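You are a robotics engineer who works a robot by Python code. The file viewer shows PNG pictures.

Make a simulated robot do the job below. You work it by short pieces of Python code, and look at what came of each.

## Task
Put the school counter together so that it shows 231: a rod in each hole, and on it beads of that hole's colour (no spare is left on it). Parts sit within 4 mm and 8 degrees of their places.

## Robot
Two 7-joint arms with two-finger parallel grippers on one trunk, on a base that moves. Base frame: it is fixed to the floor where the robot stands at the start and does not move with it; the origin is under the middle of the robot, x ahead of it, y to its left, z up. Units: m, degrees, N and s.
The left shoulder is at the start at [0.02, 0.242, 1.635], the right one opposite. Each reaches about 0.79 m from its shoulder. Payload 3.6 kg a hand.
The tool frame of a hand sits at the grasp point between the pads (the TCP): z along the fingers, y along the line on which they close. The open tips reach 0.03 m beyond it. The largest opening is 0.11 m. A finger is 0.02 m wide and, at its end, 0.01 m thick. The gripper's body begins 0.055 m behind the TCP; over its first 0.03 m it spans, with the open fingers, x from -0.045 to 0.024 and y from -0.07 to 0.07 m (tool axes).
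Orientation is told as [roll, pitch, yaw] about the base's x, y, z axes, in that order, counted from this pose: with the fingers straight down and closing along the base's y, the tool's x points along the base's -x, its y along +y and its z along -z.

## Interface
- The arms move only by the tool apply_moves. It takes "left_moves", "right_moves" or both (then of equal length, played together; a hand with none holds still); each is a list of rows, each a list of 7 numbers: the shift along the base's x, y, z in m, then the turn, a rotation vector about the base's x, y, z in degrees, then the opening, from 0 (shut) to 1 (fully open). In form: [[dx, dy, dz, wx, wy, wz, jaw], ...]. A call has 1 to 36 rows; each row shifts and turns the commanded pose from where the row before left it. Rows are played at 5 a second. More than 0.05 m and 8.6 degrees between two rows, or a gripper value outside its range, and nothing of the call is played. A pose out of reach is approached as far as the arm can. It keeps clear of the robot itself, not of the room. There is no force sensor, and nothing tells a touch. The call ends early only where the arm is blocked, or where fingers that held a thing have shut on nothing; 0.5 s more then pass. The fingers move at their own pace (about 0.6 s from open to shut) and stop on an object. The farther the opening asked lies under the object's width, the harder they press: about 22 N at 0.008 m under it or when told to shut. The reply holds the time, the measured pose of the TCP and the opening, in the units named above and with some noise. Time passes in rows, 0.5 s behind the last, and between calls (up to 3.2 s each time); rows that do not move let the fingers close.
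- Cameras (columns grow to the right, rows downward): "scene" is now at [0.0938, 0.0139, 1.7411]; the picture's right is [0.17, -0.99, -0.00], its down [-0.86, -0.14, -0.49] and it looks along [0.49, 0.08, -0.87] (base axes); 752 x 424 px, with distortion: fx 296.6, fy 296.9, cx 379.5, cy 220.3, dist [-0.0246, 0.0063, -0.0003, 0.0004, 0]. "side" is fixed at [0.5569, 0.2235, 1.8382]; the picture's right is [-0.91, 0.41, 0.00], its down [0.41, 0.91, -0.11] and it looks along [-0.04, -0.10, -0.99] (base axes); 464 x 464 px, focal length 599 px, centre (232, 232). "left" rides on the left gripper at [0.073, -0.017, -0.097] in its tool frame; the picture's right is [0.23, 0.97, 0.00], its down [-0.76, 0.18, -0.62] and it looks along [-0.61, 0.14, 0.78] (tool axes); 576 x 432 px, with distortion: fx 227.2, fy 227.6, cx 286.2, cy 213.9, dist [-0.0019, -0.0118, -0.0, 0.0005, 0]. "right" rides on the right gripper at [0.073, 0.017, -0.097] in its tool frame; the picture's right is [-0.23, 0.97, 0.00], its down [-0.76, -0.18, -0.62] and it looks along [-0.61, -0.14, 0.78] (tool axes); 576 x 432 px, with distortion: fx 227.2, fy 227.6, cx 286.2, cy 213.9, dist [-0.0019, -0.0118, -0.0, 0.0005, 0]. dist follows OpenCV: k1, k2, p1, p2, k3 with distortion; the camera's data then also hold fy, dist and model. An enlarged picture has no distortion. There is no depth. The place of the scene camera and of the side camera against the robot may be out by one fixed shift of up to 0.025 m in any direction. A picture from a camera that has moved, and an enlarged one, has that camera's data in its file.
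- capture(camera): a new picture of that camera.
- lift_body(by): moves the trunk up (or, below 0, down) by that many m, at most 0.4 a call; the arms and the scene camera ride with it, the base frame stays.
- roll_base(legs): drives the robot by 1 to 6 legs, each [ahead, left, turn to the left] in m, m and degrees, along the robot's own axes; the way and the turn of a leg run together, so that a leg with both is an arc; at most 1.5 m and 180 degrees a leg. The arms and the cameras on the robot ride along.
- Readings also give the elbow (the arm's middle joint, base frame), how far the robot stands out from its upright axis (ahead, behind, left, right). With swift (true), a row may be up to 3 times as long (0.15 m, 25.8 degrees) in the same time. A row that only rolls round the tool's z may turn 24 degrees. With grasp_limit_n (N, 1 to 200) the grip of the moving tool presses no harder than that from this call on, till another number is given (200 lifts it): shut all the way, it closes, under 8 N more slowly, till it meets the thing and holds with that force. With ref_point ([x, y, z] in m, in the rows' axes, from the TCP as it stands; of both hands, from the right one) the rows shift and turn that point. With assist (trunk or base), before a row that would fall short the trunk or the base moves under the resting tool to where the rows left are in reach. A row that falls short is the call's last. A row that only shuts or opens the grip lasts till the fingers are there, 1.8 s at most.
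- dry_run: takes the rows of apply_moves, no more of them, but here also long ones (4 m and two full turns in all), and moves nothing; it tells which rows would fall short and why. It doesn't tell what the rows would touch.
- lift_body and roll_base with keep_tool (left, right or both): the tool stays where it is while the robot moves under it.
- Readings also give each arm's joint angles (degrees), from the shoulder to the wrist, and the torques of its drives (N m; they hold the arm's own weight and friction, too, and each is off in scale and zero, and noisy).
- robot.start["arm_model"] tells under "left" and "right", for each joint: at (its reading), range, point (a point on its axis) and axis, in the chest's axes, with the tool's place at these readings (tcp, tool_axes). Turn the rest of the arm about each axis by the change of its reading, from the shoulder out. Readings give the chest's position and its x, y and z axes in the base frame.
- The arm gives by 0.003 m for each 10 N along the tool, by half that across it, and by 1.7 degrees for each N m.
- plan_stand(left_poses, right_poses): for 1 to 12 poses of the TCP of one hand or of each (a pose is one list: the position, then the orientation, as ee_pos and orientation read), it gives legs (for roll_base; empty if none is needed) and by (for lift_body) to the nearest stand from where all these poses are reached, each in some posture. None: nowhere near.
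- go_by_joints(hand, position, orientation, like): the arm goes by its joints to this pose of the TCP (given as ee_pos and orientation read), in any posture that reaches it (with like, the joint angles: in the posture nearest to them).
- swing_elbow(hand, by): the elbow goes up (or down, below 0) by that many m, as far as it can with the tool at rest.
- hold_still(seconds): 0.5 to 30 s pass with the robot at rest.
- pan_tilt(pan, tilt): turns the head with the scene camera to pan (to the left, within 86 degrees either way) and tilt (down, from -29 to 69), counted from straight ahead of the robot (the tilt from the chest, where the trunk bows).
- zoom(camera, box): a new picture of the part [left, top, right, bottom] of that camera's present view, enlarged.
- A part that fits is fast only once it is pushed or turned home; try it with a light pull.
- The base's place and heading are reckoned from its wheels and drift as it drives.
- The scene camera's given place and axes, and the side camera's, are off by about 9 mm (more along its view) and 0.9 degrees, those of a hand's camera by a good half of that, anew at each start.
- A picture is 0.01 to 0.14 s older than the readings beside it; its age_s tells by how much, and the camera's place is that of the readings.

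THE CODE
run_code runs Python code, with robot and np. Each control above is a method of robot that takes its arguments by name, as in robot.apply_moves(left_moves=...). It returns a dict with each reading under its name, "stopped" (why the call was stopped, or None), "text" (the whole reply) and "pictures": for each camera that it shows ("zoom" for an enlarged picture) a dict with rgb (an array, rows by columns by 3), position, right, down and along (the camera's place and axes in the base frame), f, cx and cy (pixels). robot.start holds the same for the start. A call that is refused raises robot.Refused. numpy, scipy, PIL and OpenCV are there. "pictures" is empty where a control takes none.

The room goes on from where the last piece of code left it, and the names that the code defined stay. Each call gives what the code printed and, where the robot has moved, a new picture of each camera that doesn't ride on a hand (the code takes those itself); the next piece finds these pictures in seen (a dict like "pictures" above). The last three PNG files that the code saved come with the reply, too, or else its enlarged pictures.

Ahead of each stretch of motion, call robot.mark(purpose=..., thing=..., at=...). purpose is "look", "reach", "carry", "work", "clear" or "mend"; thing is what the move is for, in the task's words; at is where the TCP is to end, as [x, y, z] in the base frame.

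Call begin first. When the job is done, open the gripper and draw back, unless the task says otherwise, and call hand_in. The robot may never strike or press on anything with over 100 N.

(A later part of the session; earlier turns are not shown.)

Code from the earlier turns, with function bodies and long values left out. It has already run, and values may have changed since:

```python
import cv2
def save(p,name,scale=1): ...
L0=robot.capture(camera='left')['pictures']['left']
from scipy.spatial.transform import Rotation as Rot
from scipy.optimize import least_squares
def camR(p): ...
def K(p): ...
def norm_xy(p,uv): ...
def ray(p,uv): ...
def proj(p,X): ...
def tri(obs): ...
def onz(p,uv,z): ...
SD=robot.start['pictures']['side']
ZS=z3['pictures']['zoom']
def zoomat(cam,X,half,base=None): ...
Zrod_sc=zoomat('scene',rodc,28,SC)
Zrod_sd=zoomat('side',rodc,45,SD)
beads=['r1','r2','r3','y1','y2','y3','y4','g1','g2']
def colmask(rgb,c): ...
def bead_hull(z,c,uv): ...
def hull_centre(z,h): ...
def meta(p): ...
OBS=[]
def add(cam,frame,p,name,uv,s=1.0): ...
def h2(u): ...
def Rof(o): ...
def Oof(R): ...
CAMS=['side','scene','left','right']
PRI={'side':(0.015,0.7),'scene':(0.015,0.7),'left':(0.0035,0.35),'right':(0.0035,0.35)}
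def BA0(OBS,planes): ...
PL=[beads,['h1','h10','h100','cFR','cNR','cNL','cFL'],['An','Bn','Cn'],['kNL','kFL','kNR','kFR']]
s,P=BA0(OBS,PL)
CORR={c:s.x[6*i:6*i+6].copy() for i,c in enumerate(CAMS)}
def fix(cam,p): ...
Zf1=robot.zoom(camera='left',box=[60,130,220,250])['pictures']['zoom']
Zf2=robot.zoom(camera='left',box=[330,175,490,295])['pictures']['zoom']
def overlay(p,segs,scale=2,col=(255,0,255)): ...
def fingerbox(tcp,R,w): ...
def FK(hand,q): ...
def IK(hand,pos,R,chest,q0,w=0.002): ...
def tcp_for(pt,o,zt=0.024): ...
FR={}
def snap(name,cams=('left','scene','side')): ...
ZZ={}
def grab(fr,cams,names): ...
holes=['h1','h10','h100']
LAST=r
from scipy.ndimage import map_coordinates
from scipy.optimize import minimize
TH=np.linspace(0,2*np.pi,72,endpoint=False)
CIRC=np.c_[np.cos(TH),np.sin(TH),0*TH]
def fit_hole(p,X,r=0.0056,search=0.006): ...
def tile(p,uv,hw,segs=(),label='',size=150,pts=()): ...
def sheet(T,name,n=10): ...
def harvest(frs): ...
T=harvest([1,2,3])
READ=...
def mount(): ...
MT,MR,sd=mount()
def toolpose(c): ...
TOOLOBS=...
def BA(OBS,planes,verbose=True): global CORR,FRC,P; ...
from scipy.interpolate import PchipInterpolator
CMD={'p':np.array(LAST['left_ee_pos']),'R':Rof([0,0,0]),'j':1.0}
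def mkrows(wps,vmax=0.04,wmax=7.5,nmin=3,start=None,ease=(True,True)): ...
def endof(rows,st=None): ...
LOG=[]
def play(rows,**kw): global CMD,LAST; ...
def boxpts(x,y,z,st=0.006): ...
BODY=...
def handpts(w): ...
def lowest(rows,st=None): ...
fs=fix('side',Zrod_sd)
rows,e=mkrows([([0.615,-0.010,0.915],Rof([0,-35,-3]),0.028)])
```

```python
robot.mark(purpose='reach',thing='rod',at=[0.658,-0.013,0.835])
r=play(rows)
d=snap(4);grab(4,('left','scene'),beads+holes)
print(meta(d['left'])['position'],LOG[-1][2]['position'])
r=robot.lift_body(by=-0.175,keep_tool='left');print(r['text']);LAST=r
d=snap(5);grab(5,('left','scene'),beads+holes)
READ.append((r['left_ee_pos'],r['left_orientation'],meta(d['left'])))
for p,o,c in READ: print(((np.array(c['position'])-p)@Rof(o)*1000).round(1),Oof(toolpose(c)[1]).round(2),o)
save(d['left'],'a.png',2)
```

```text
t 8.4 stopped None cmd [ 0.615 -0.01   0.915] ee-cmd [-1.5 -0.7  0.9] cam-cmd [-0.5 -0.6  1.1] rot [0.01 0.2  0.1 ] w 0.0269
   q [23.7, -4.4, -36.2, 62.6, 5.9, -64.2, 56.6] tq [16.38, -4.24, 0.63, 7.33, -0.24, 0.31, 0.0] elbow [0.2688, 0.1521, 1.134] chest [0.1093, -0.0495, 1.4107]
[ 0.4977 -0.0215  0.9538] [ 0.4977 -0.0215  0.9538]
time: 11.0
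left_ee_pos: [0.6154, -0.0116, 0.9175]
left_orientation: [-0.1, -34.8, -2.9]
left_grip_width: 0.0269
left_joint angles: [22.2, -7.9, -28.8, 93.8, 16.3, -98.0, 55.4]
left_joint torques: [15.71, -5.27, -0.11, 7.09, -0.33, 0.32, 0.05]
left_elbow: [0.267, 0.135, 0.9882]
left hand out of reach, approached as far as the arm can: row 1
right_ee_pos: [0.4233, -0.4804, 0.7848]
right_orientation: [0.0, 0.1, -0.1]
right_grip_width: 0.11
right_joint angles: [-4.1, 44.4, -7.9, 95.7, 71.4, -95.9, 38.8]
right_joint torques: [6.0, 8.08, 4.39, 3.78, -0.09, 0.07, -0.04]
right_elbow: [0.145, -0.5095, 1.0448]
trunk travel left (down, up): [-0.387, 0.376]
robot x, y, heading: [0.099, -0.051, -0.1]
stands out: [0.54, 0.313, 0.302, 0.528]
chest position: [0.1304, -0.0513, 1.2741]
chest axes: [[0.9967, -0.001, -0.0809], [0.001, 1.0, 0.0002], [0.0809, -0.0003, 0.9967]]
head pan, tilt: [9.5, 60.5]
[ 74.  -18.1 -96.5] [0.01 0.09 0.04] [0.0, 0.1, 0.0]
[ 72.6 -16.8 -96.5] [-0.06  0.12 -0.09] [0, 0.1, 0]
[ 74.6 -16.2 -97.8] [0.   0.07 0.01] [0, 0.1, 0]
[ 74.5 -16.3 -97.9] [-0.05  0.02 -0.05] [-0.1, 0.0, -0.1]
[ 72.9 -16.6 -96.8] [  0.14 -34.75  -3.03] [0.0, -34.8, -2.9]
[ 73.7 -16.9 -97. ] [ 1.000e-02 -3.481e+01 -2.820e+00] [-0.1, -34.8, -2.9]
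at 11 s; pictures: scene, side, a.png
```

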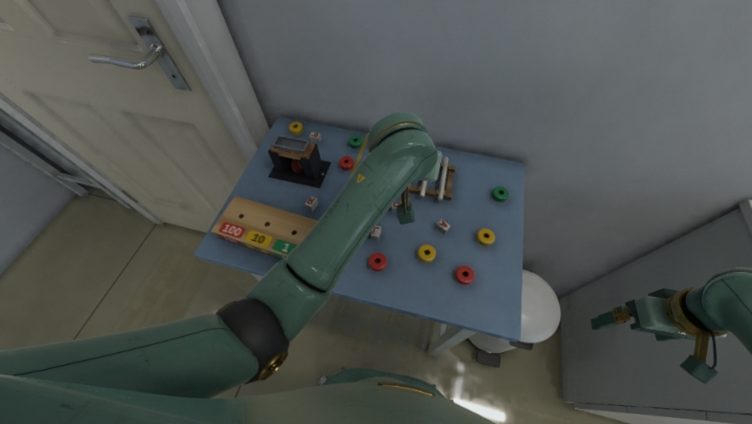

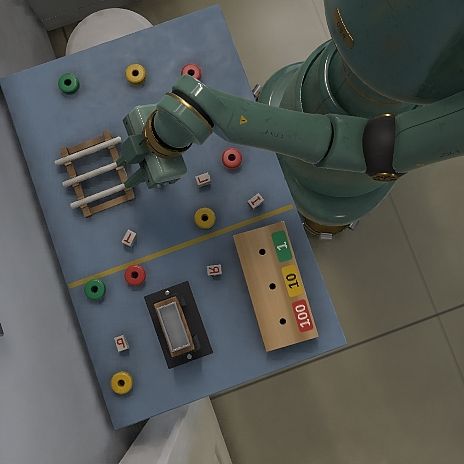

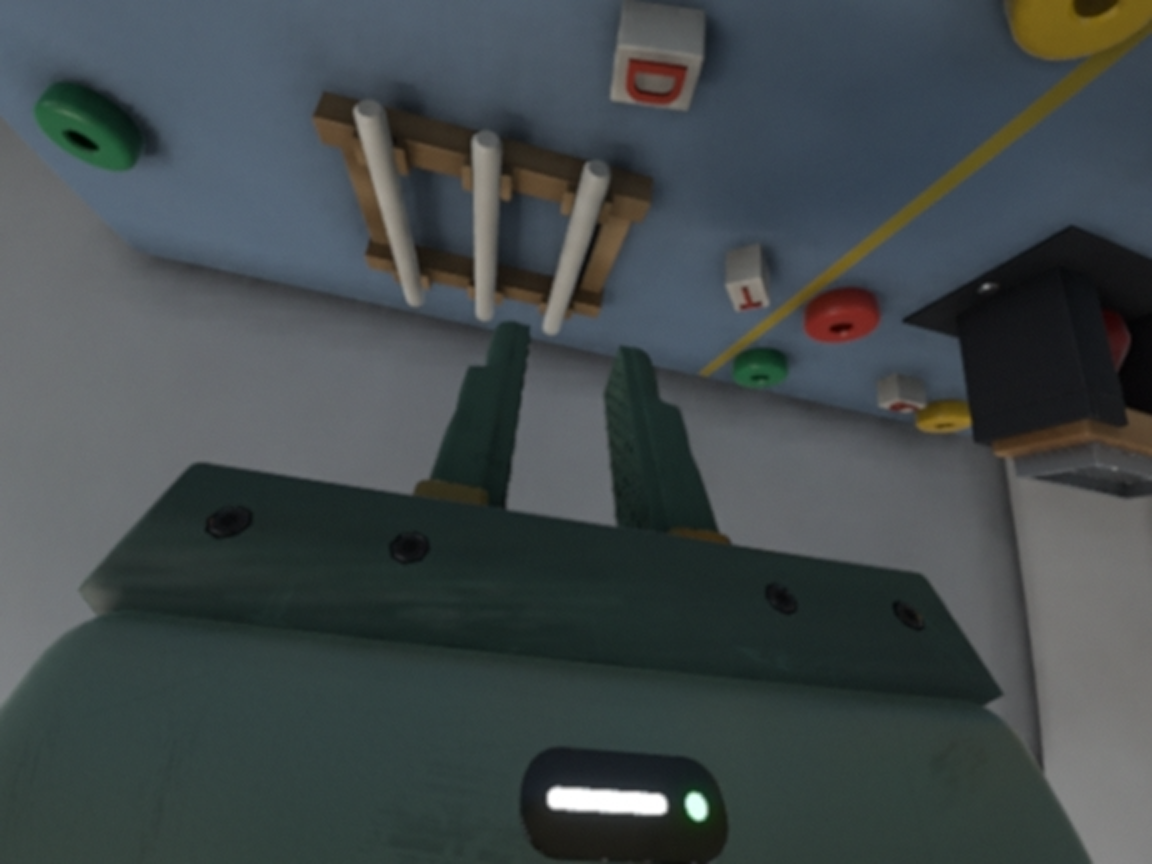

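```python
Zr5=robot.zoom(camera='left',box=[150,35,342,179])['pictures']['zoom']
Zf5=robot.zoom(camera='left',box=[220,140,350,237.5])['pictures']['zoom']
CMD={'p':(np.array(LAST['left_ee_pos'])+toolpose(FR[5]['left'])[0])/2,'R':Rof([0,-34.9,-2.9]),'j':CMD['j']}
def dry_to(pt,o):
    R=Rof(o);row=[*(tcp_for(pt,o)-CMD['p']),*np.degrees(Rot.from_matrix(R@CMD['R'].T).as_rotvec()),0.3]
    return robot.dry_run(left_moves=[[float(a) for a in row]])['text']
for n,pt,o in [('g2',P['g2'],[0,-35,-5]),('y2',P['y2'],[0,-35,-35]),('C',[0.666,-0.094,0.816],[0,-35,-3]),('i100',[0.5,0.308,0.88],[0,55,90]),('b1',P['h1']+[0,0,0.115],[0,-35,-8]),('b100',P['h100']+[0,0,0.115],[0,-35,-8])]: print(n,dry_to(pt,o))
save(overlay(fix('left',Zr5),[[P[n]] for n in('An','Bn','Cn','Af','Bf','Cf','kNL','kFL','kNR','kFR')]),'a.png');save(Zf5,'b.png',2)
T=harvest([4,5]);sheet(T,'c.png',12)
```

```text
g2 every row is in reach
y2 every row is in reach
C every row is in reach
i100 every row is in reach
b1 every row is in reach
b100 every row is in reach
at 11 s; pictures: scene, side, a.png, b.png, c.png
```

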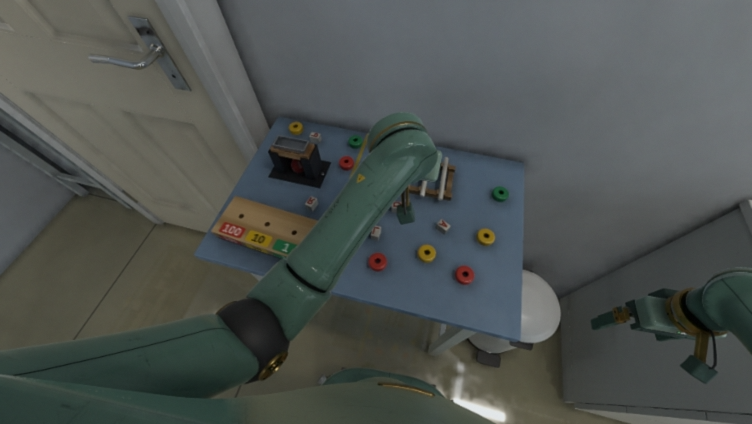

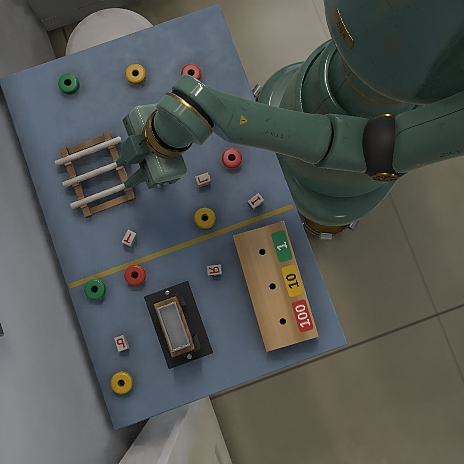

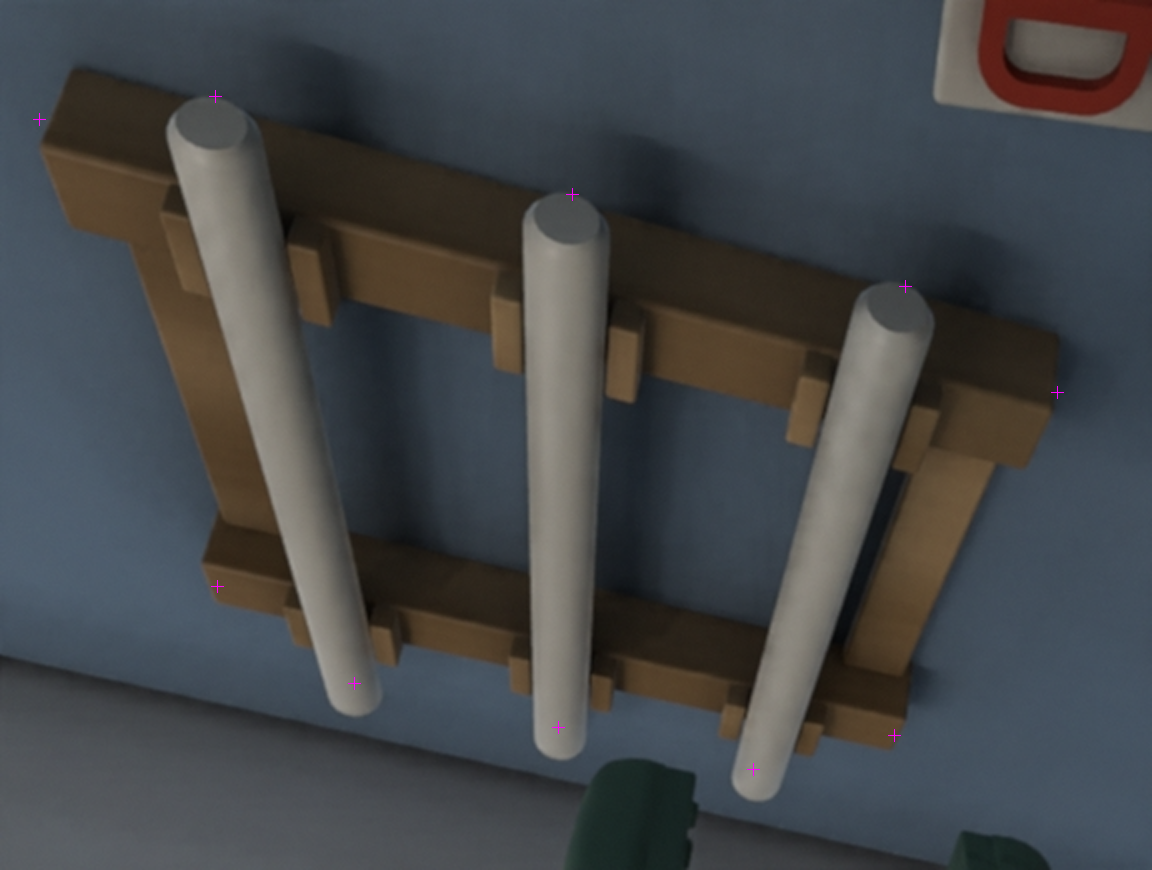

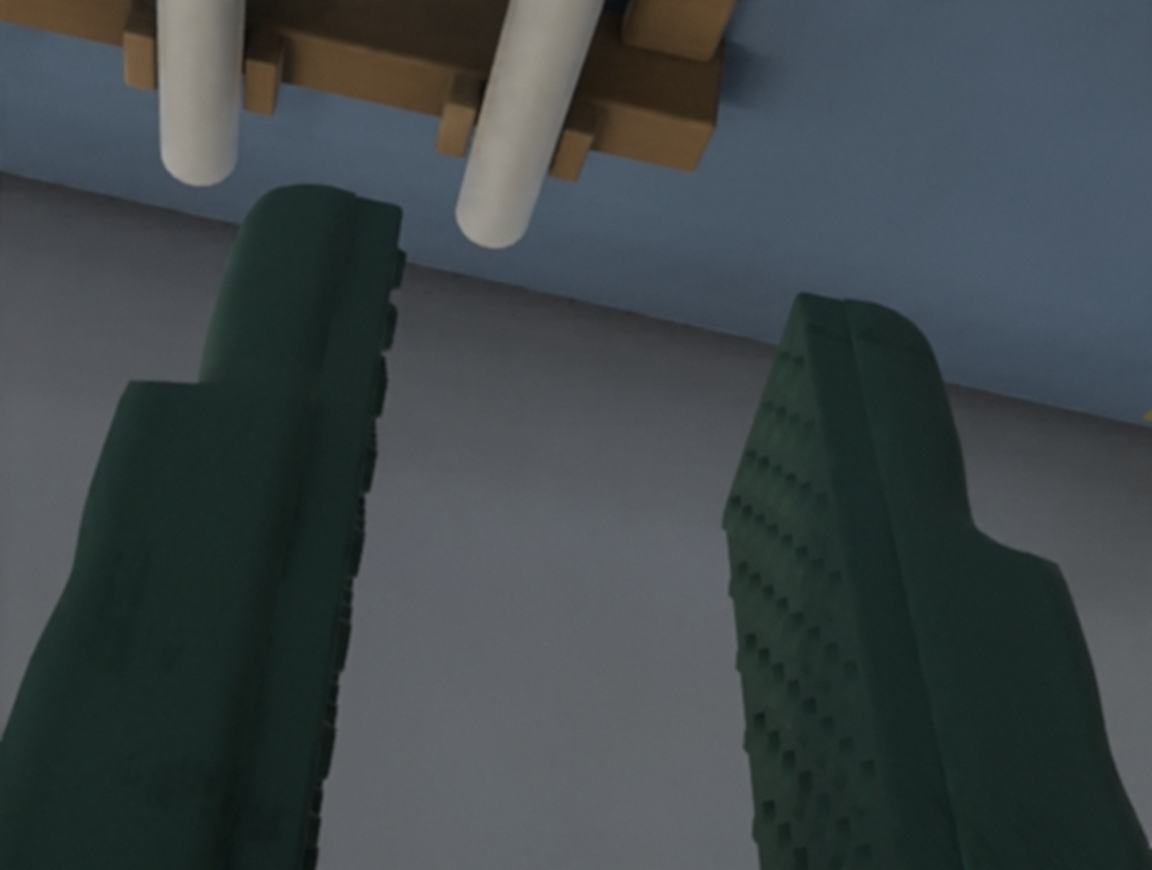

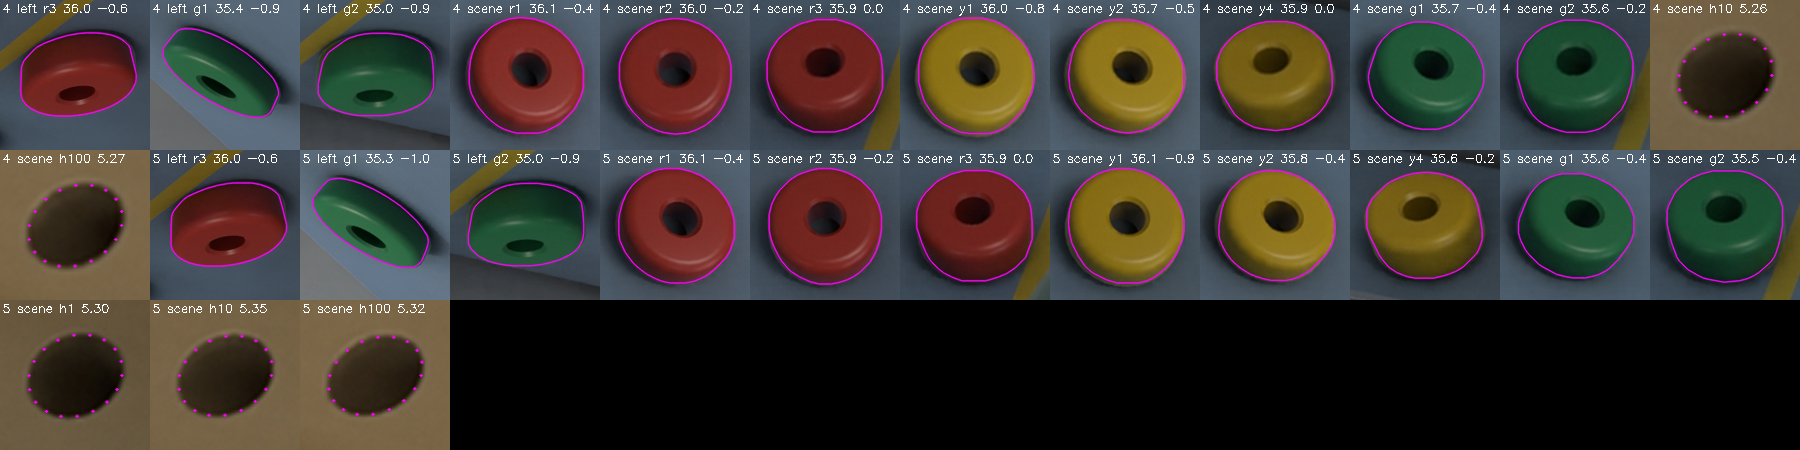

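```python
for n,u in {'An':(896,307),'Bn':(567,218),'Cn':(211,123),'kNL':(1051,406),'kFL':(892,748),'kNR':(42,145),'kFR':(216,599)}.items(): add('left',5,Zr5,n,h2(u),1.2)
w=0.0269/2
TOOLOBS+=[(norm_xy(Zf5,h2((403,206)))[0],[0.01,-w,0.03]),(norm_xy(Zf5,h2((798,292)))[0],[0.01,w,0.03]),(norm_xy(Zf5,h2((727,495)))[0],[-0.01,w,0.03])]
tp,tR=CMD['p'],CMD['R']
Zt5=zoomat('side',tp+tR[:,2]*0.0,38.7,fix('side',SD))
save(overlay(fix('side',Zt5),fingerbox(tp,tR,0.0269),3),'a.png')
save(Zt5,'b.png',3)
```

```text
at 11 s; pictures: a.png, b.png
```

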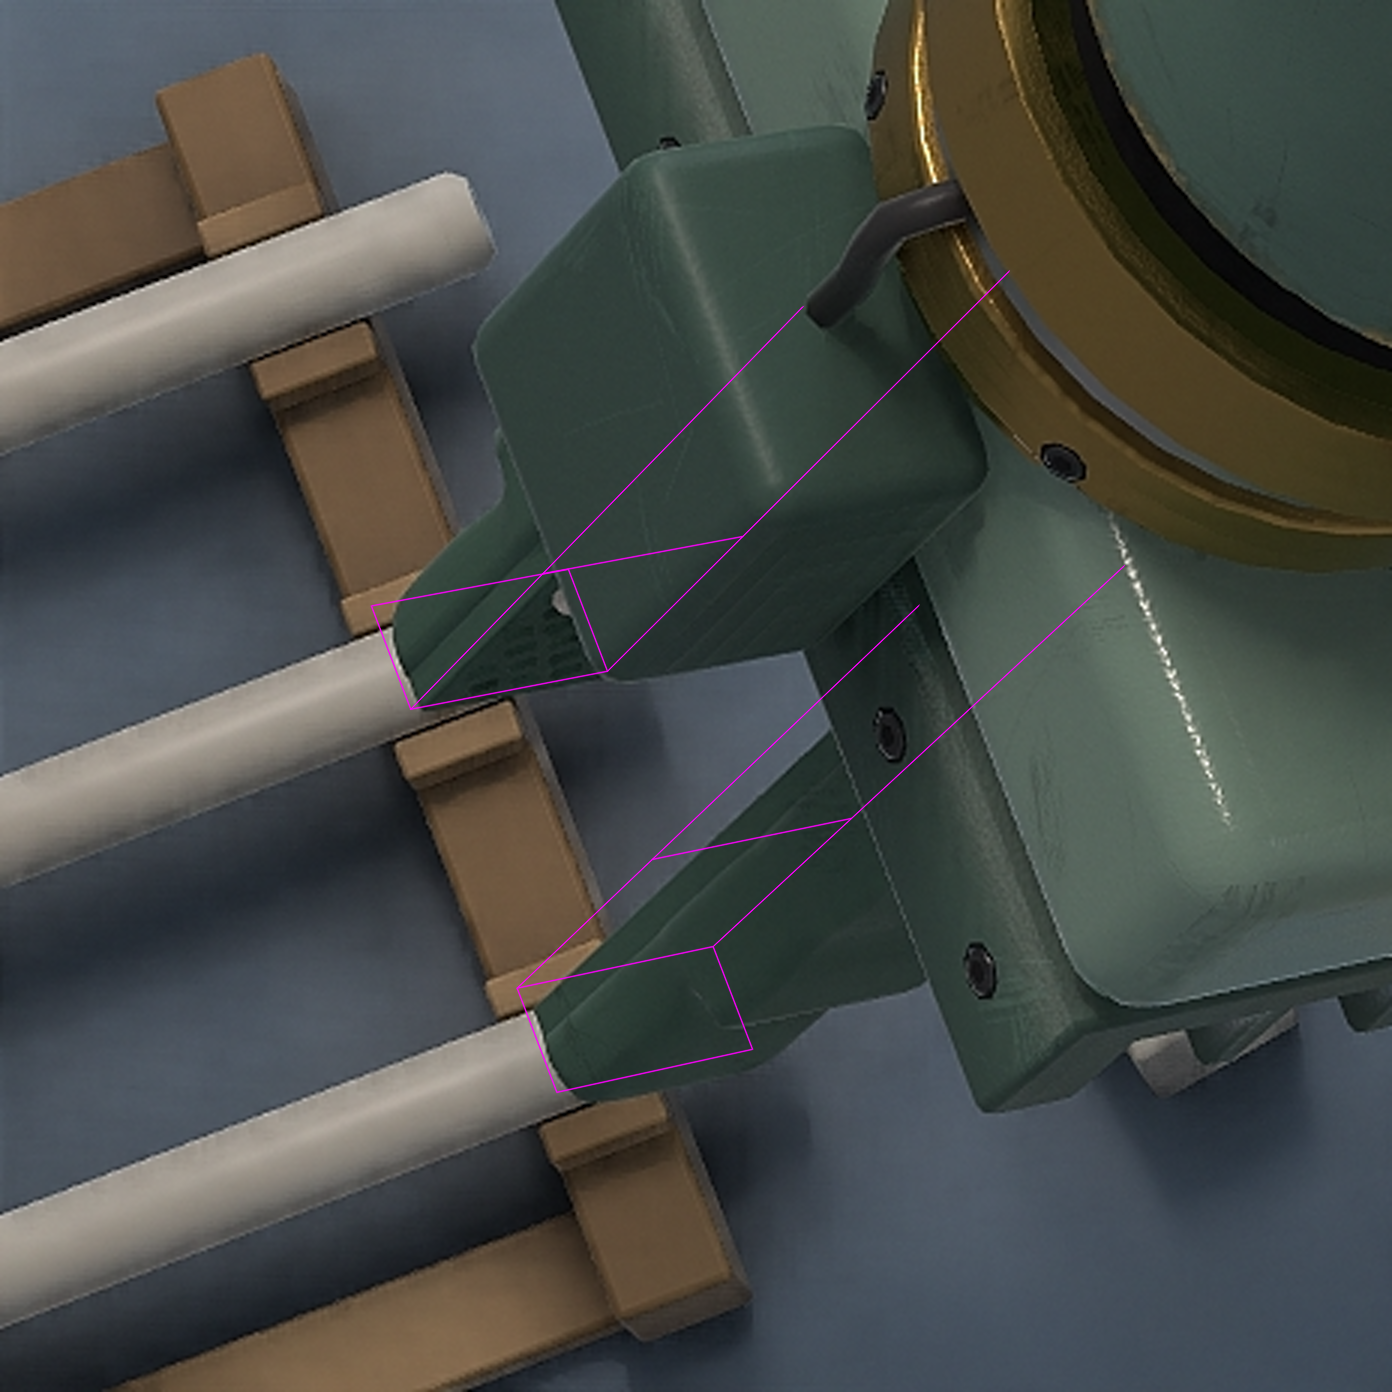

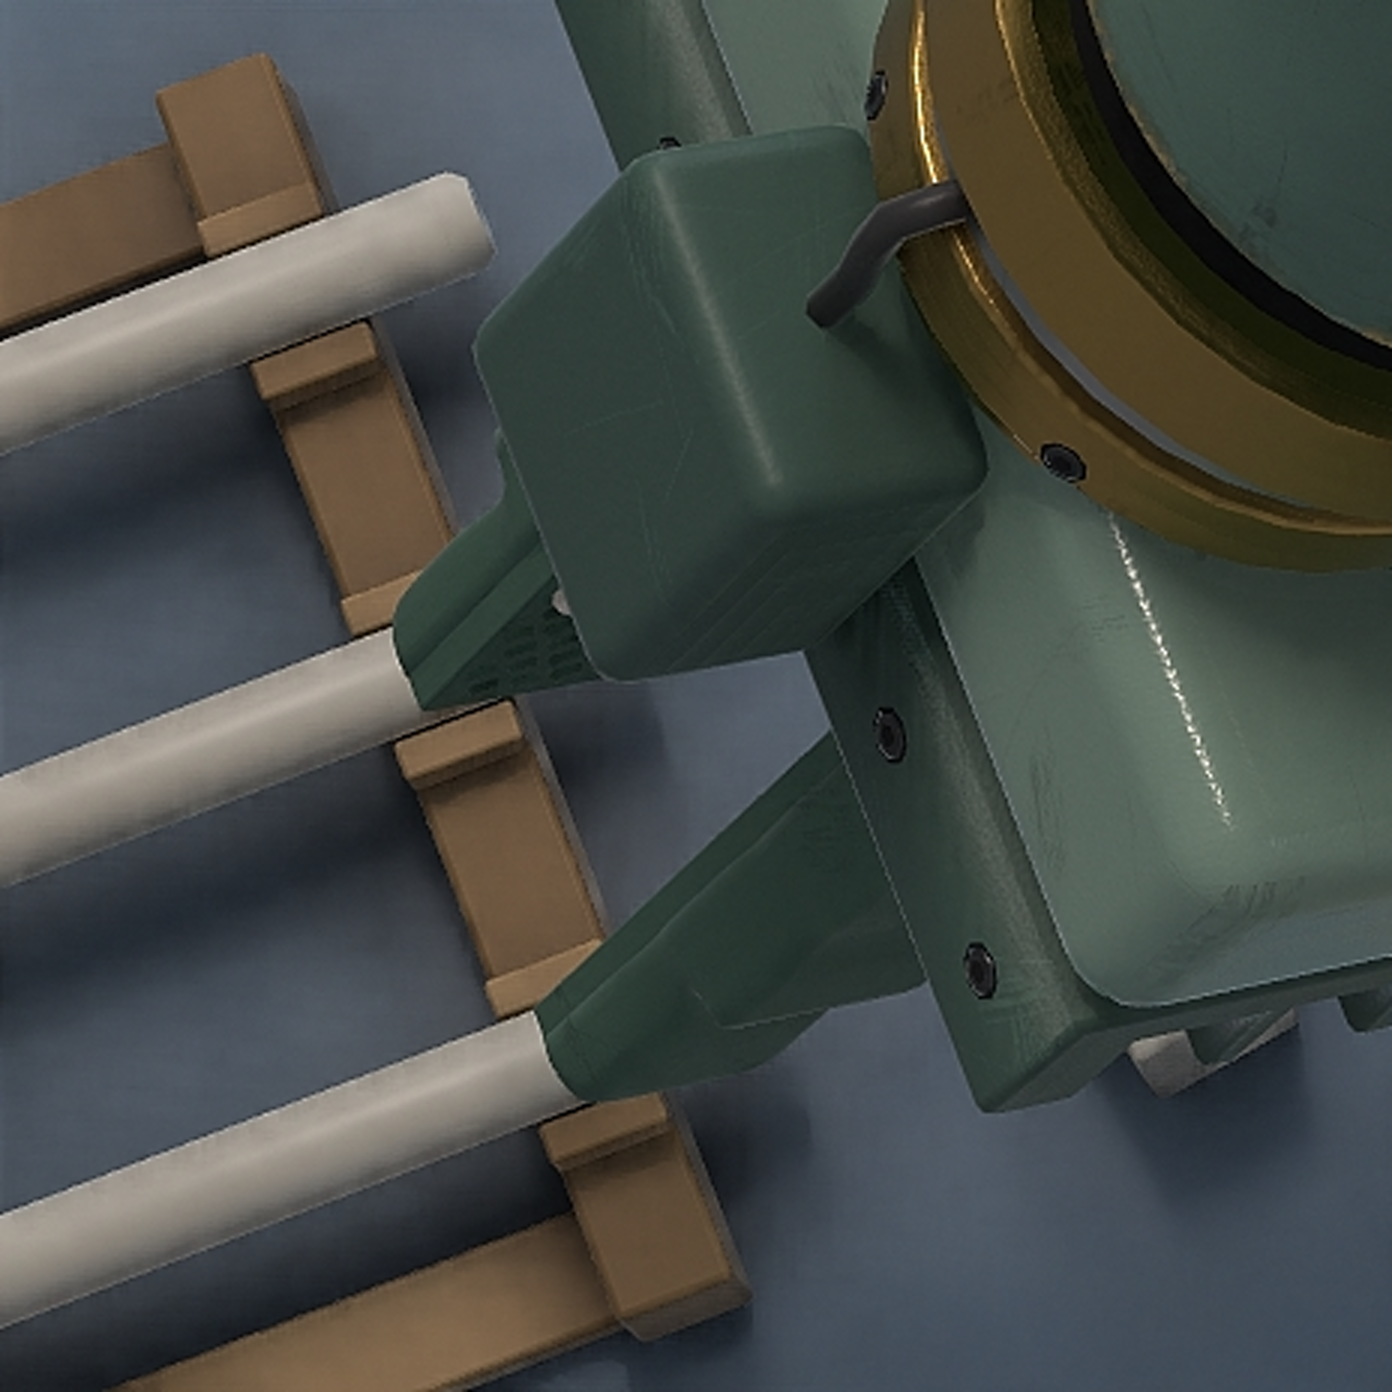

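```python
MT,MR,sd=mount();MT=np.clip(MT,[0.0725,-0.0175,-0.0975],[0.0735,-0.0165,-0.0965]);print(MT)
TP={}
def setTP(fr,rd):
    p,o,c=rd;a,b=toolpose(c);TP[fr]=((a+p)/2,Rot.from_matrix([b,Rof(o)]).mean().as_matrix())
for i in range(6): setTP(i,READ[i])
def h3(u): return (np.array(u,float)+0.5)/3-0.5
def addtool(cam,fr,p,pt,uv,s): OBS.append(dict(cam=cam,frame=fr,p=meta(p),name=None,pt=np.array(pt,float),uv=np.array(uv,float),s=s))
addtool('side',5,Zt5,[-0.01,-w,0.03],h3((424,711)),2);addtool('side',5,Zt5,[-0.01,w,0.03],h3((531,1003)),2)
FOC={c:0. for c in CAMS}
def BA(OBS,planes,verbose=True,show=None):
    global P,CORR,FRC,TPC,FOC
    names=sorted({o['name'] for o in OBS if o['name']})
    tk=list(dict.fromkeys(o['frame'] for o in OBS if o['cam']=='left' or o['name'] is None));sk=list(dict.fromkeys(o['frame'] for o in OBS if o['cam']=='scene'))
    nt,ns=len(tk),len(sk);a=31;b=a+6*nt;c_=b+6*ns
    x0=np.r_[np.concatenate([CORR[c] for c in CAMS]),np.zeros(7+6*nt+6*ns),np.concatenate([P[n] if n in P else tri([(fix(o['cam'],o['p']),o['uv']) for o in OBS if o['name']==n])[0] for n in names])]
    ci=np.array([CAMS.index(o['cam']) for o in OBS]);ni=np.array([names.index(o['name']) if o['name'] else 0 for o in OBS])
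    ist=np.array([o['name'] is None for o in OBS]);pt=np.array([o.get('pt',np.zeros(3)) for o in OBS]);isl=ci==2
    ti=np.array([tk.index(o['frame']) if o['frame'] in tk else 0 for o in OBS]);si=np.array([sk.index(o['frame']) if o['cam']=='scene' else ns for o in OBS])
    z0=np.array([o['frame']==0 and o['cam']!='side' for o in OBS])
    Rr=np.array([camR(o['p']) for o in OBS]);tt=np.array([o['p']['position'] for o in OBS]);nn=np.array([norm_xy(o['p'],o['uv'])[0] for o in OBS]);w=np.array([o['p']['f']/o['s'] for o in OBS])
    Tp=np.array([TP[k][0] for k in tk]);TR=np.array([TP[k][1] for k in tk])
    tn=np.array([n for n,_ in TOOLOBS]);tq=(np.array([q for _,q in TOOLOBS])-MT)@MR
    pli=[[names.index(n) for n in pl if n in names] for pl in planes]
    def f(x):
        C=x[:24].reshape(4,6);D=x[24:27];fo=x[27:31];T=x[a:b].reshape(-1,6);F=np.vstack([x[b:c_].reshape(-1,6),np.zeros(6)]);X=x[c_:].reshape(-1,3)
        p=(Tp+T[:,:3])[ti];R=(Rot.from_rotvec(T[:,3:]).as_matrix()@TR)[ti]
        Y=X[ni].copy();Y[z0]+=np.c_[D[0]-D[2]*Y[z0,1],D[1]+D[2]*Y[z0,0],0*Y[z0,0]]
        Y[ist]=(np.einsum('nij,nj->ni',R,pt)+p)[ist]
        Yl=(np.einsum('ni,nij->nj',Y-p,R)-MT)@MR
        Y=np.einsum('ni,nij->nj',Y-tt,Rr);Y=Y-F[si,:3];Y=Y-np.cross(F[si,3:],Y);Y[isl]=Yl[isl]
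        Y=np.einsum('ni,nij->nj',Y-C[ci,:3],Rot.from_rotvec(C[:,3:]).as_matrix()[ci])
        r=[((Y[:,:2]/Y[:,2:]*(1+fo[ci,None])-nn)*w[:,None]).ravel()]
        y=Rot.from_rotvec(-C[2,3:]).apply(tq-C[2,:3]);r.append(((y[:,:2]/y[:,2:]*(1+fo[2])-tn)*y[:,2:]/0.0005).ravel())
        for i,c in enumerate(CAMS): r+=[C[i,:3]/PRI[c][0],C[i,3:]/np.radians(PRI[c][1])]
        r+=[D/[0.003,0.003,0.004],fo/0.005,(T[:,:3]/0.0005).ravel(),(T[:,3:]/np.radians(0.06)).ravel(),(F[:-1,:3]/0.0003).ravel(),(F[:-1,3:]/np.radians(0.03)).ravel()]
        for pl in pli:
            z=X[pl,2];r.append((z-z.mean())/0.0002)
        return np.concatenate(r)
    s=least_squares(f,x0,loss='soft_l1',f_scale=2,x_scale=0.001)
    for n,X in zip(names,s.x[c_:].reshape(-1,3)): P[n]=X
    CORR={c:s.x[6*i:6*i+6].copy() for i,c in enumerate(CAMS)};FOC=dict(zip(CAMS,s.x[27:31]));FRC=dict(zip(sk,s.x[b:c_].reshape(-1,6)))
    T=s.x[a:b].reshape(-1,6);TPC={k:(TP[k][0]+t[:3],Rot.from_rotvec(t[3:]).as_matrix()@TP[k][1]) for k,t in zip(tk,T)}
    r=s.fun[:2*len(OBS)].reshape(-1,2)
    if verbose:
        for c in CAMS: print(c,(CORR[c][:3]*1000).round(1),np.degrees(CORR[c][3:]).round(2),round(FOC[c]*100,2))
        print('drift',(s.x[24:27]*1000).round(1),'rms',r.std().round(2),'tool',s.fun[2*len(OBS):2*len(OBS)+2*len(TOOLOBS)].round(1))
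        for k,t in zip(tk,T): print('tool',k,(t[:3]*1000).round(1),np.degrees(t[3:]).round(2))
        for k in sk: print('scene',k,(FRC[k][:3]*1000).round(1),np.degrees(FRC[k][3:]).round(2))
    for o,e in zip(OBS,r):
        if np.abs(e).max()>2.2: print('out',o['frame'],o['cam'],o['name'],e.round(1))
    for n in (names if show is None else show): print(n,P[n].round(4))
    return s
def fix(cam,p,pose=None):
    q=dict(p);R=camR(p);t=np.array(p['position']);c=CORR[cam]
    if pose is not None: t=pose[0]+pose[1]@MT;R=pose[1]@MR
    q['position']=t+R@c[:3];R2=R@Rot.from_rotvec(c[3:]).as_matrix()
    q['right'],q['down'],q['along']=R2.T;q['f']=p['f']*(1+FOC[cam])
    if 'fy' in p: q['fy']=p['fy']*(1+FOC[cam])
    return q
s=BA(OBS,PL)
```

```text
[ 0.0735     -0.01681672 -0.09706567]
side [ 6.7 19.5  4.3] [ 0.48 -0.18  0.07] 0.02
scene [-12.6   1.7  30.8] [ 0.4   0.03 -0.47] -0.18
left [0.5 1.3 0.1] [ 0.23  0.12 -0.05] -0.02
right [ 5.1 -0.8  0.5] [ 0.12 -0.12 -0.33] 0.09
drift [ 0.  -1.  -0.3] rms 0.38 tool [ 1.1 -0.5  1.2  0.8 -0.  -0.8 -0.9  0.3  1.8 -0.2 -1.  -1.1 -1.7  2.7]
tool 0 [ 0.1  0.1 -0.1] [0.02 0.01 0.01]
tool 1 [-0.4  0.6 -0. ] [0.04 0.01 0.02]
tool 2 [ 0.3 -0.5  0.3] [-0.03 -0.02  0.02]
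tool 3 [ 0.2 -0.3  0.2] [-0.01 -0.01  0.03]
tool 4 [ 0.3 -0.3  0.2] [-0.01 -0.01 -0.02]
tool 5 [-0.6  0.3 -0.8] [ 0.03  0.03 -0.05]
scene 0 [ 0.1  0.1 -0. ] [-0.01  0.01 -0.  ]
scene 1 [-0.1  0.  -0. ] [-0.   -0.01  0.  ]
scene 2 [-0. -0. -0.] [ 0. -0. -0.]
scene 3 [-0. -0. -0.] [ 0. -0. -0.]
scene 4 [-0. -0.  0.] [0. 0. 0.]
scene 5 [ 0.1 -0.1  0.1] [0.   0.01 0.  ]
out 0 scene kNL [-0.1  2.3]
An [ 0.6266 -0.0122  0.8171]
Bn [ 0.6245 -0.0523  0.8171]
Cn [ 0.6224 -0.0923  0.8171]
cFL [0.5445 0.341  0.8322]
cFR [0.515  0.1435 0.8322]
cNL [0.4558 0.354  0.8322]
cNR [0.4267 0.1566 0.8322]
cNRb [0.4283 0.157  0.8033]
g1 [ 0.6671 -0.226   0.8063]
g2 [0.7661 0.1278 0.8064]
h1 [0.4817 0.1886 0.8322]
h10 [0.4904 0.248  0.8322]
h100 [0.4992 0.3074 0.8322]
kFL [0.7324 0.007  0.812 ]
kFR [ 0.7264 -0.1223  0.8119]
kNL [0.6419 0.0116 0.8118]
kNR [ 0.6354 -0.1177  0.8119]
r1 [ 0.462  -0.1526  0.8063]
r2 [0.4598 0.0167 0.8064]
r3 [0.6944 0.1338 0.8063]
y1 [ 0.4942 -0.0764  0.8064]
y2 [ 0.552  -0.1927  0.8064]
y3 [0.5458 0.0935 0.8064]
y4 [0.7861 0.2897 0.8063]
at 11 s; pictures: none, as the robot has not moved
```

```python
fs=fix('side',Zrod_sd)
for n,u in {'Af':(203,797),'Bf':(122,577),'Cf':(42,358)}.items():
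    P[n]=onz(fs,h2(u),P['An'][2]);v=P[n]-P[n[0]+'n'];print(n,P[n].round(4),np.linalg.norm(v),np.degrees(np.arctan2(v[1],v[0])))
ZT=0.022;SG=0.044
def rodgrasp(k):
    v=P[k+'f']-P[k+'n'];v/=np.linalg.norm(v);o=[0,-35,float(np.degrees(np.arctan2(v[1],v[0])))]
    return tcp_for(P[k+'n']+v*SG,o,ZT),Rof(o)
gp,gR=rodgrasp('A');print(gp)
CMD['p']=TPC[5][0]-[-0.0004,-0.0004,0.0005]
rows,e=mkrows([(gp,gR,0.028)],vmax=0.025);print(lowest(rows))
robot.mark(purpose='reach',thing='rod',at=gp.tolist())
r=play(rows);d=snap(6);setTP(6,READ[-1])
Zf6=robot.zoom(camera='left',box=[170,90,390,255])['pictures']['zoom']
save(overlay(fix('left',Zf6,TP[6]),[[P[n]] for n in('An','Bn','Cn','Af','Bf','Cf','kNL','kFL','kNR','kFR')]+fingerbox(*TP[6],0.0269)),'a.png')
```

```text
Af [ 0.747  -0.0191  0.8171] 0.12061379674581496 -3.2805204439878843
Bf [ 0.745  -0.059   0.8171] 0.12071507362792117 -3.205838598121985
Cf [ 0.7429 -0.099   0.8171] 0.12070602382318488 -3.196734288546939
[ 0.65788717 -0.01397836  0.83512213]
[0.882, 0.873, 0.858, 0.84, 0.825, 0.814, 0.807, 0.805]
t 13.0 stopped None cmd [ 0.6579 -0.014   0.8351] ee-cmd [ 0.7 -0.6  0.3] cam-cmd [-0.6 -0.3  0.5] rot [ 0.31 -0.22 -0.09] w 0.0269
   q [29.6, -5.7, -32.8, 69.2, 10.8, -74.3, 54.1] tq [17.98, -5.3, 0.94, 7.08, -0.26, 0.32, 0.03] elbow [0.3028, 0.1397, 1.0038] chest [0.1302, -0.0512, 1.2742]
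at 13 s; pictures: scene, side, a.png
```

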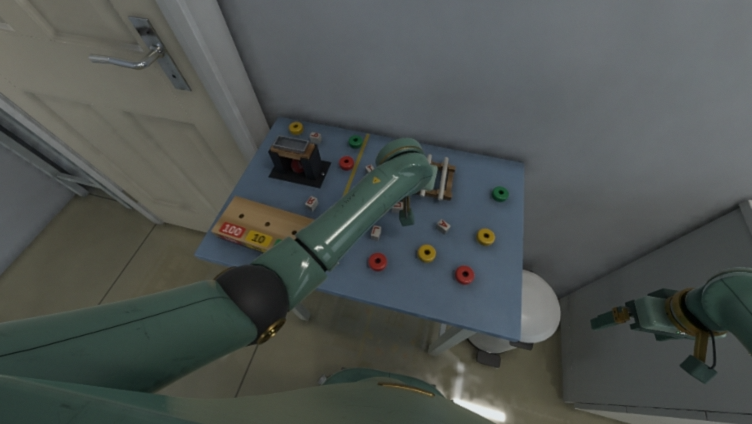

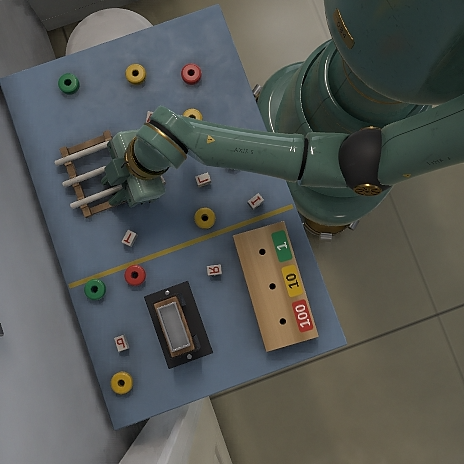

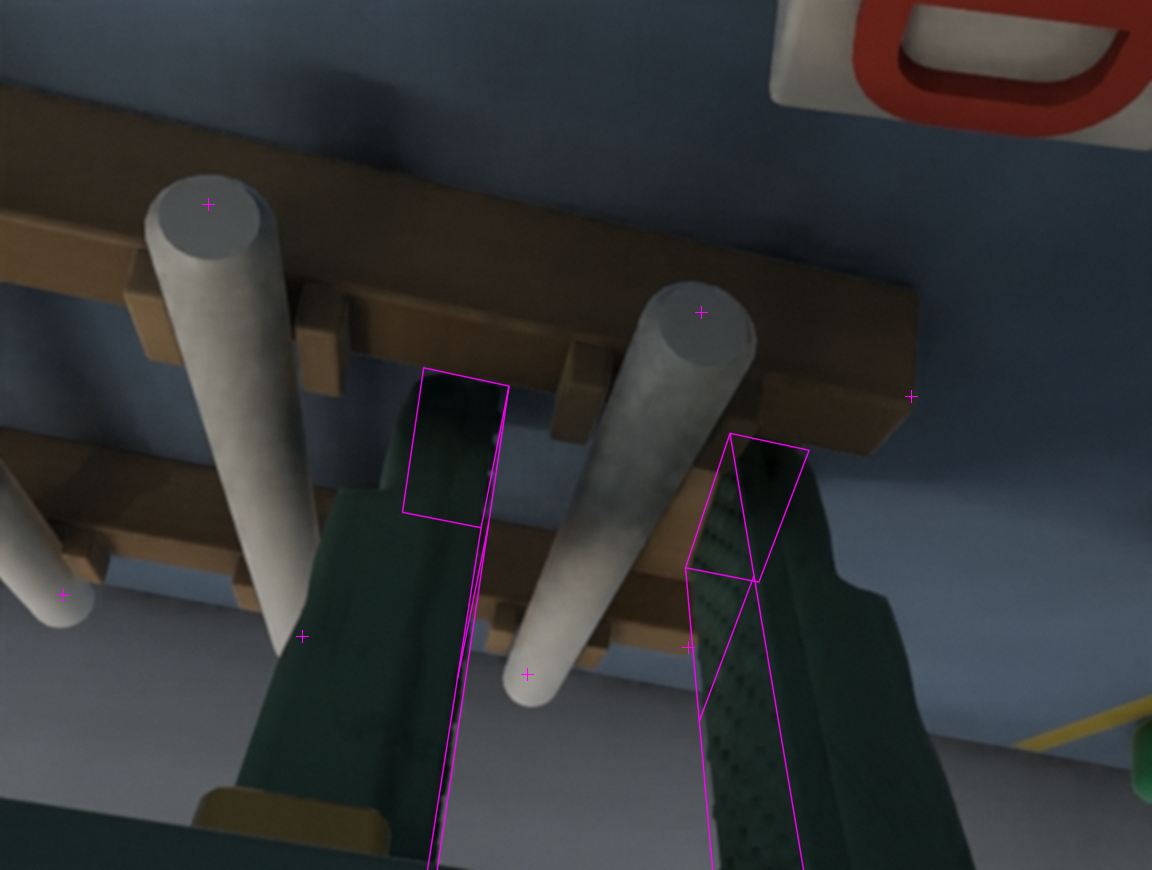

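```python
for n,u in {'An':(704,325),'Bn':(210,217),'kNL':(914,406)}.items(): add('left',6,Zf6,n,h2(u),1.0)
r=play([[0,0,0,0,0,0,0.0]]);d=snap(7);setTP(7,READ[-1])
Zf7=robot.zoom(camera='left',box=[170,90,390,255])['pictures']['zoom']
save(Zf7,'a.png',2)
s=BA(OBS,PL,False,['An','h1','h10','h100','r2'])
ZTAB=P['r2'][2]-0.0085
def sdbox(X,c,h,yaw=0):
    q=np.abs(Rot.from_euler('z',-yaw,degrees=True).apply(X-c))-h
    return np.linalg.norm(np.maximum(q,0),axis=1)+np.minimum(q.max(1),0)
OBST={'counter':([0.4855,0.2487,0.815],[0.045,0.1,0.0175],-8.4)}
fS=fix('side',SD)
for n,u in {'A':(151,118),'D':(157,178),'L':(203,179),'I':(255,201),'T':(129,238),'R':(213,270),'P':(121,343)}.items():
    c=onz(fS,u,ZTAB+0.022);OBST['blk'+n]=([c[0],c[1],ZTAB+0.012],[0.014,0.013,0.013],0)
c=onz(fS,(174,327),0.88);OBST['box']=([c[0],c[1],0.84],[0.028,0.055,0.048],-4);print(c)
OBST['rack']=([0.684,-0.055,0.81],[0.062,0.066,0.0125],-3.2)
wa=onz(fS,(114,429),ZTAB);wb=onz(fS,(0,78),ZTAB);wyaw=-np.degrees(np.arctan2(wa[0]-wb[0],wa[1]-wb[1]))
OBST['wall']=((wa+wb)/2+[0.1,0,0],[0.1,2,2],wyaw);OBST['table']=([0.6,0.04,ZTAB-0.05],[0.22,0.34,0.05],wyaw)
def clearance(rows,held=None,st=None,lim=0.03):
    st=st or CMD;fine=[];j=st['j']
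    for r in rows:
        for k in range(3): fine.append([a/3 for a in r[:6]]+[j+(r[6]-j)*(k+1)/3])
        j=r[6]
    out={}
    for i,e in enumerate(endof(fine,st)):
        for tag,pts in(('hand',handpts(max(e['j']*0.11,held[1] if held else 0))),)+((('held',held[0]),) if held else ()):
            X=pts@e['R'].T+e['p']
            for n,(c,h,y) in OBST.items():
                d=sdbox(X,np.array(c),np.array(h),y).min()
                if d<lim: out.setdefault((tag,n),{});out[tag,n][i//3]=min(out[tag,n].get(i//3,99),int(round(d*1000)))
    for k,v in out.items(): print('  ',k,v)
RD=np.array([-np.cos(np.radians(35)),0,np.sin(np.radians(35))]);TIP=np.array([0,0,ZT])+RD*(0.1205-SG)
rodpts=TIP-np.linspace(0,0.12,25)[:,None]*RD
RI=Rof([0,55,88])
def carry_rod(h,above=0.008,tip=None,R=None):
    R=RI if R is None else R;tip=TIP if tip is None else tip
    pe=P[h]+[0,0,above]-R@tip
    Rm=Rot.from_rotvec(Rot.from_matrix(R@CMD['R'].T).as_rotvec()*0.93).as_matrix()@CMD['R']
    return mkrows([(CMD['p']+[0,0,0.03],CMD['R'],0),(pe+[0.008,-0.012,0.03],Rm,0),(pe,R,0)],vmax=0.03)
rows,e=carry_rod('h1');print(len(rows));clearance(rows,(rodpts,0.01));print(robot.dry_run(left_moves=rows)['text'])
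```

```text
t 13.5 stopped None cmd [ 0.6579 -0.014   0.8351] ee-cmd [ 1.1 -0.5  0.5] cam-cmd [-0.5  0.3  0.7] rot [-0.1  -0.29  0.02] w 0.0089
   q [29.5, -5.6, -32.7, 69.3, 11.0, -74.0, 54.0] tq [15.67, -4.68, 0.83, 7.01, -0.13, 0.21, 0.03] elbow [0.2999, 0.1475, 1.0021] chest [0.1302, -0.0512, 1.2742]
out 0 scene kNL [-0.1  2.2]
An [ 0.6265 -0.012   0.8176]
h1 [0.4817 0.1886 0.8325]
h10 [0.4904 0.248  0.8325]
h100 [0.4993 0.3073 0.8324]
r2 [0.4599 0.0168 0.8067]
[0.66121376 0.24157039 0.88      ]
21
   ('hand', 'rack') {0: -12, 1: -6, 2: 12}
   ('hand', 'table') {0: 9, 1: 18}
   ('held', 'blkD') {0: 21, 1: 21}
   ('held', 'rack') {0: -3, 1: 6, 2: 23}
   ('held', 'table') {0: 21}
   ('held', 'counter') {18: 22, 19: 11, 20: 8}
every row is in reach
at 14 s; pictures: scene, side, a.png
```

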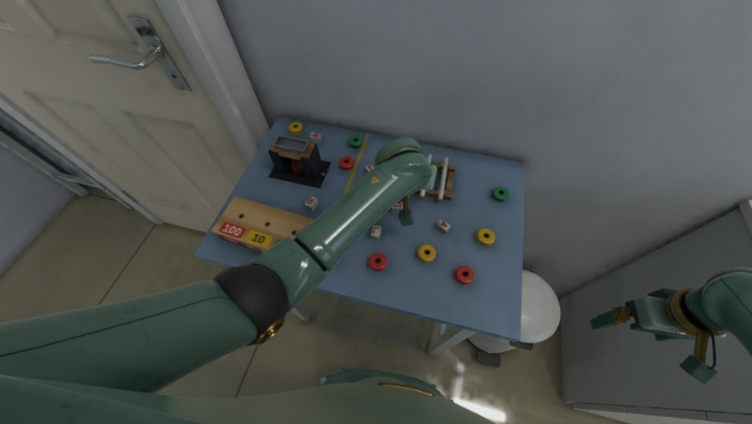

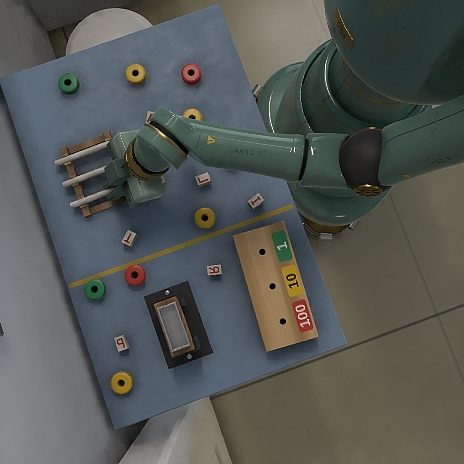

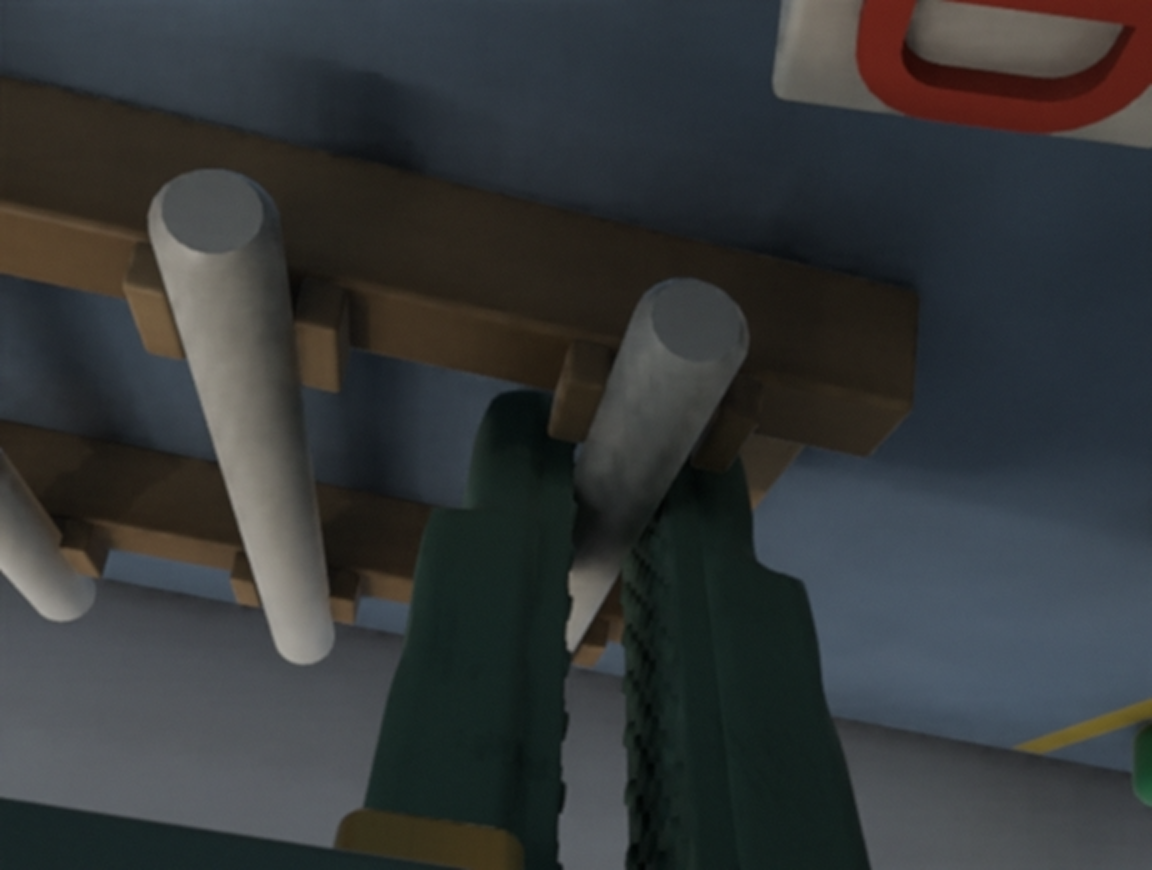

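```python
robot.mark(purpose='carry',thing='rod',at=(e['p']-[0,0,0.03]).tolist())
r=play(rows);d=snap(8);setTP(8,READ[-1])
def rodviews(fr,h):
    d=FR[fr];tp,tR=TP[fr];tip=tp+tR@TIP
    V={}
    V['sc_tip']=zoomat('scene',P[h]+[0,0,0.01],35.4,fix('scene',d['scene']))
    V['sc_top']=zoomat('scene',tip+[0,0,0.095],35.4,fix('scene',d['scene']))
    V['sd']=zoomat('side',P[h]+[0,0,0.05],38.7,fix('side',d['side']))
    V['l']=robot.zoom(camera='left',box=[170,90,390,255])['pictures']['zoom']
    FR[fr]['V']=V;return V
V=rodviews(8,'h1')
tp,tR=TP[8];tip=tp+tR@TIP;top=tp+tR@(TIP-RD*0.1205)
segs=[tip+CIRC*0.004,top+CIRC*0.004,P['h1']+CIRC*0.0053]
save(overlay(fix('scene',V['sc_tip']),segs),'a.png');save(overlay(fix('side',V['sd']),segs),'b.png');save(overlay(fix('left',V['l'],TP[8]),segs),'c.png')
```

```text
t 18.9 stopped None cmd [0.4824 0.2066 0.9296] ee-cmd [0.9 0.8 0.1] cam-cmd [0.1 2.5 0.8] rot [ 0.1   0.05 -0.18] w 0.0089
   q [11.8, 48.0, -16.1, 96.0, 130.6, -94.3, 125.3] tq [12.62, 8.84, 4.57, 4.6, 0.75, 0.31, 0.04] elbow [0.2072, 0.417, 1.0619] chest [0.1301, -0.051, 1.2742]
at 19 s; pictures: scene, side, a.png, b.png, c.png
```

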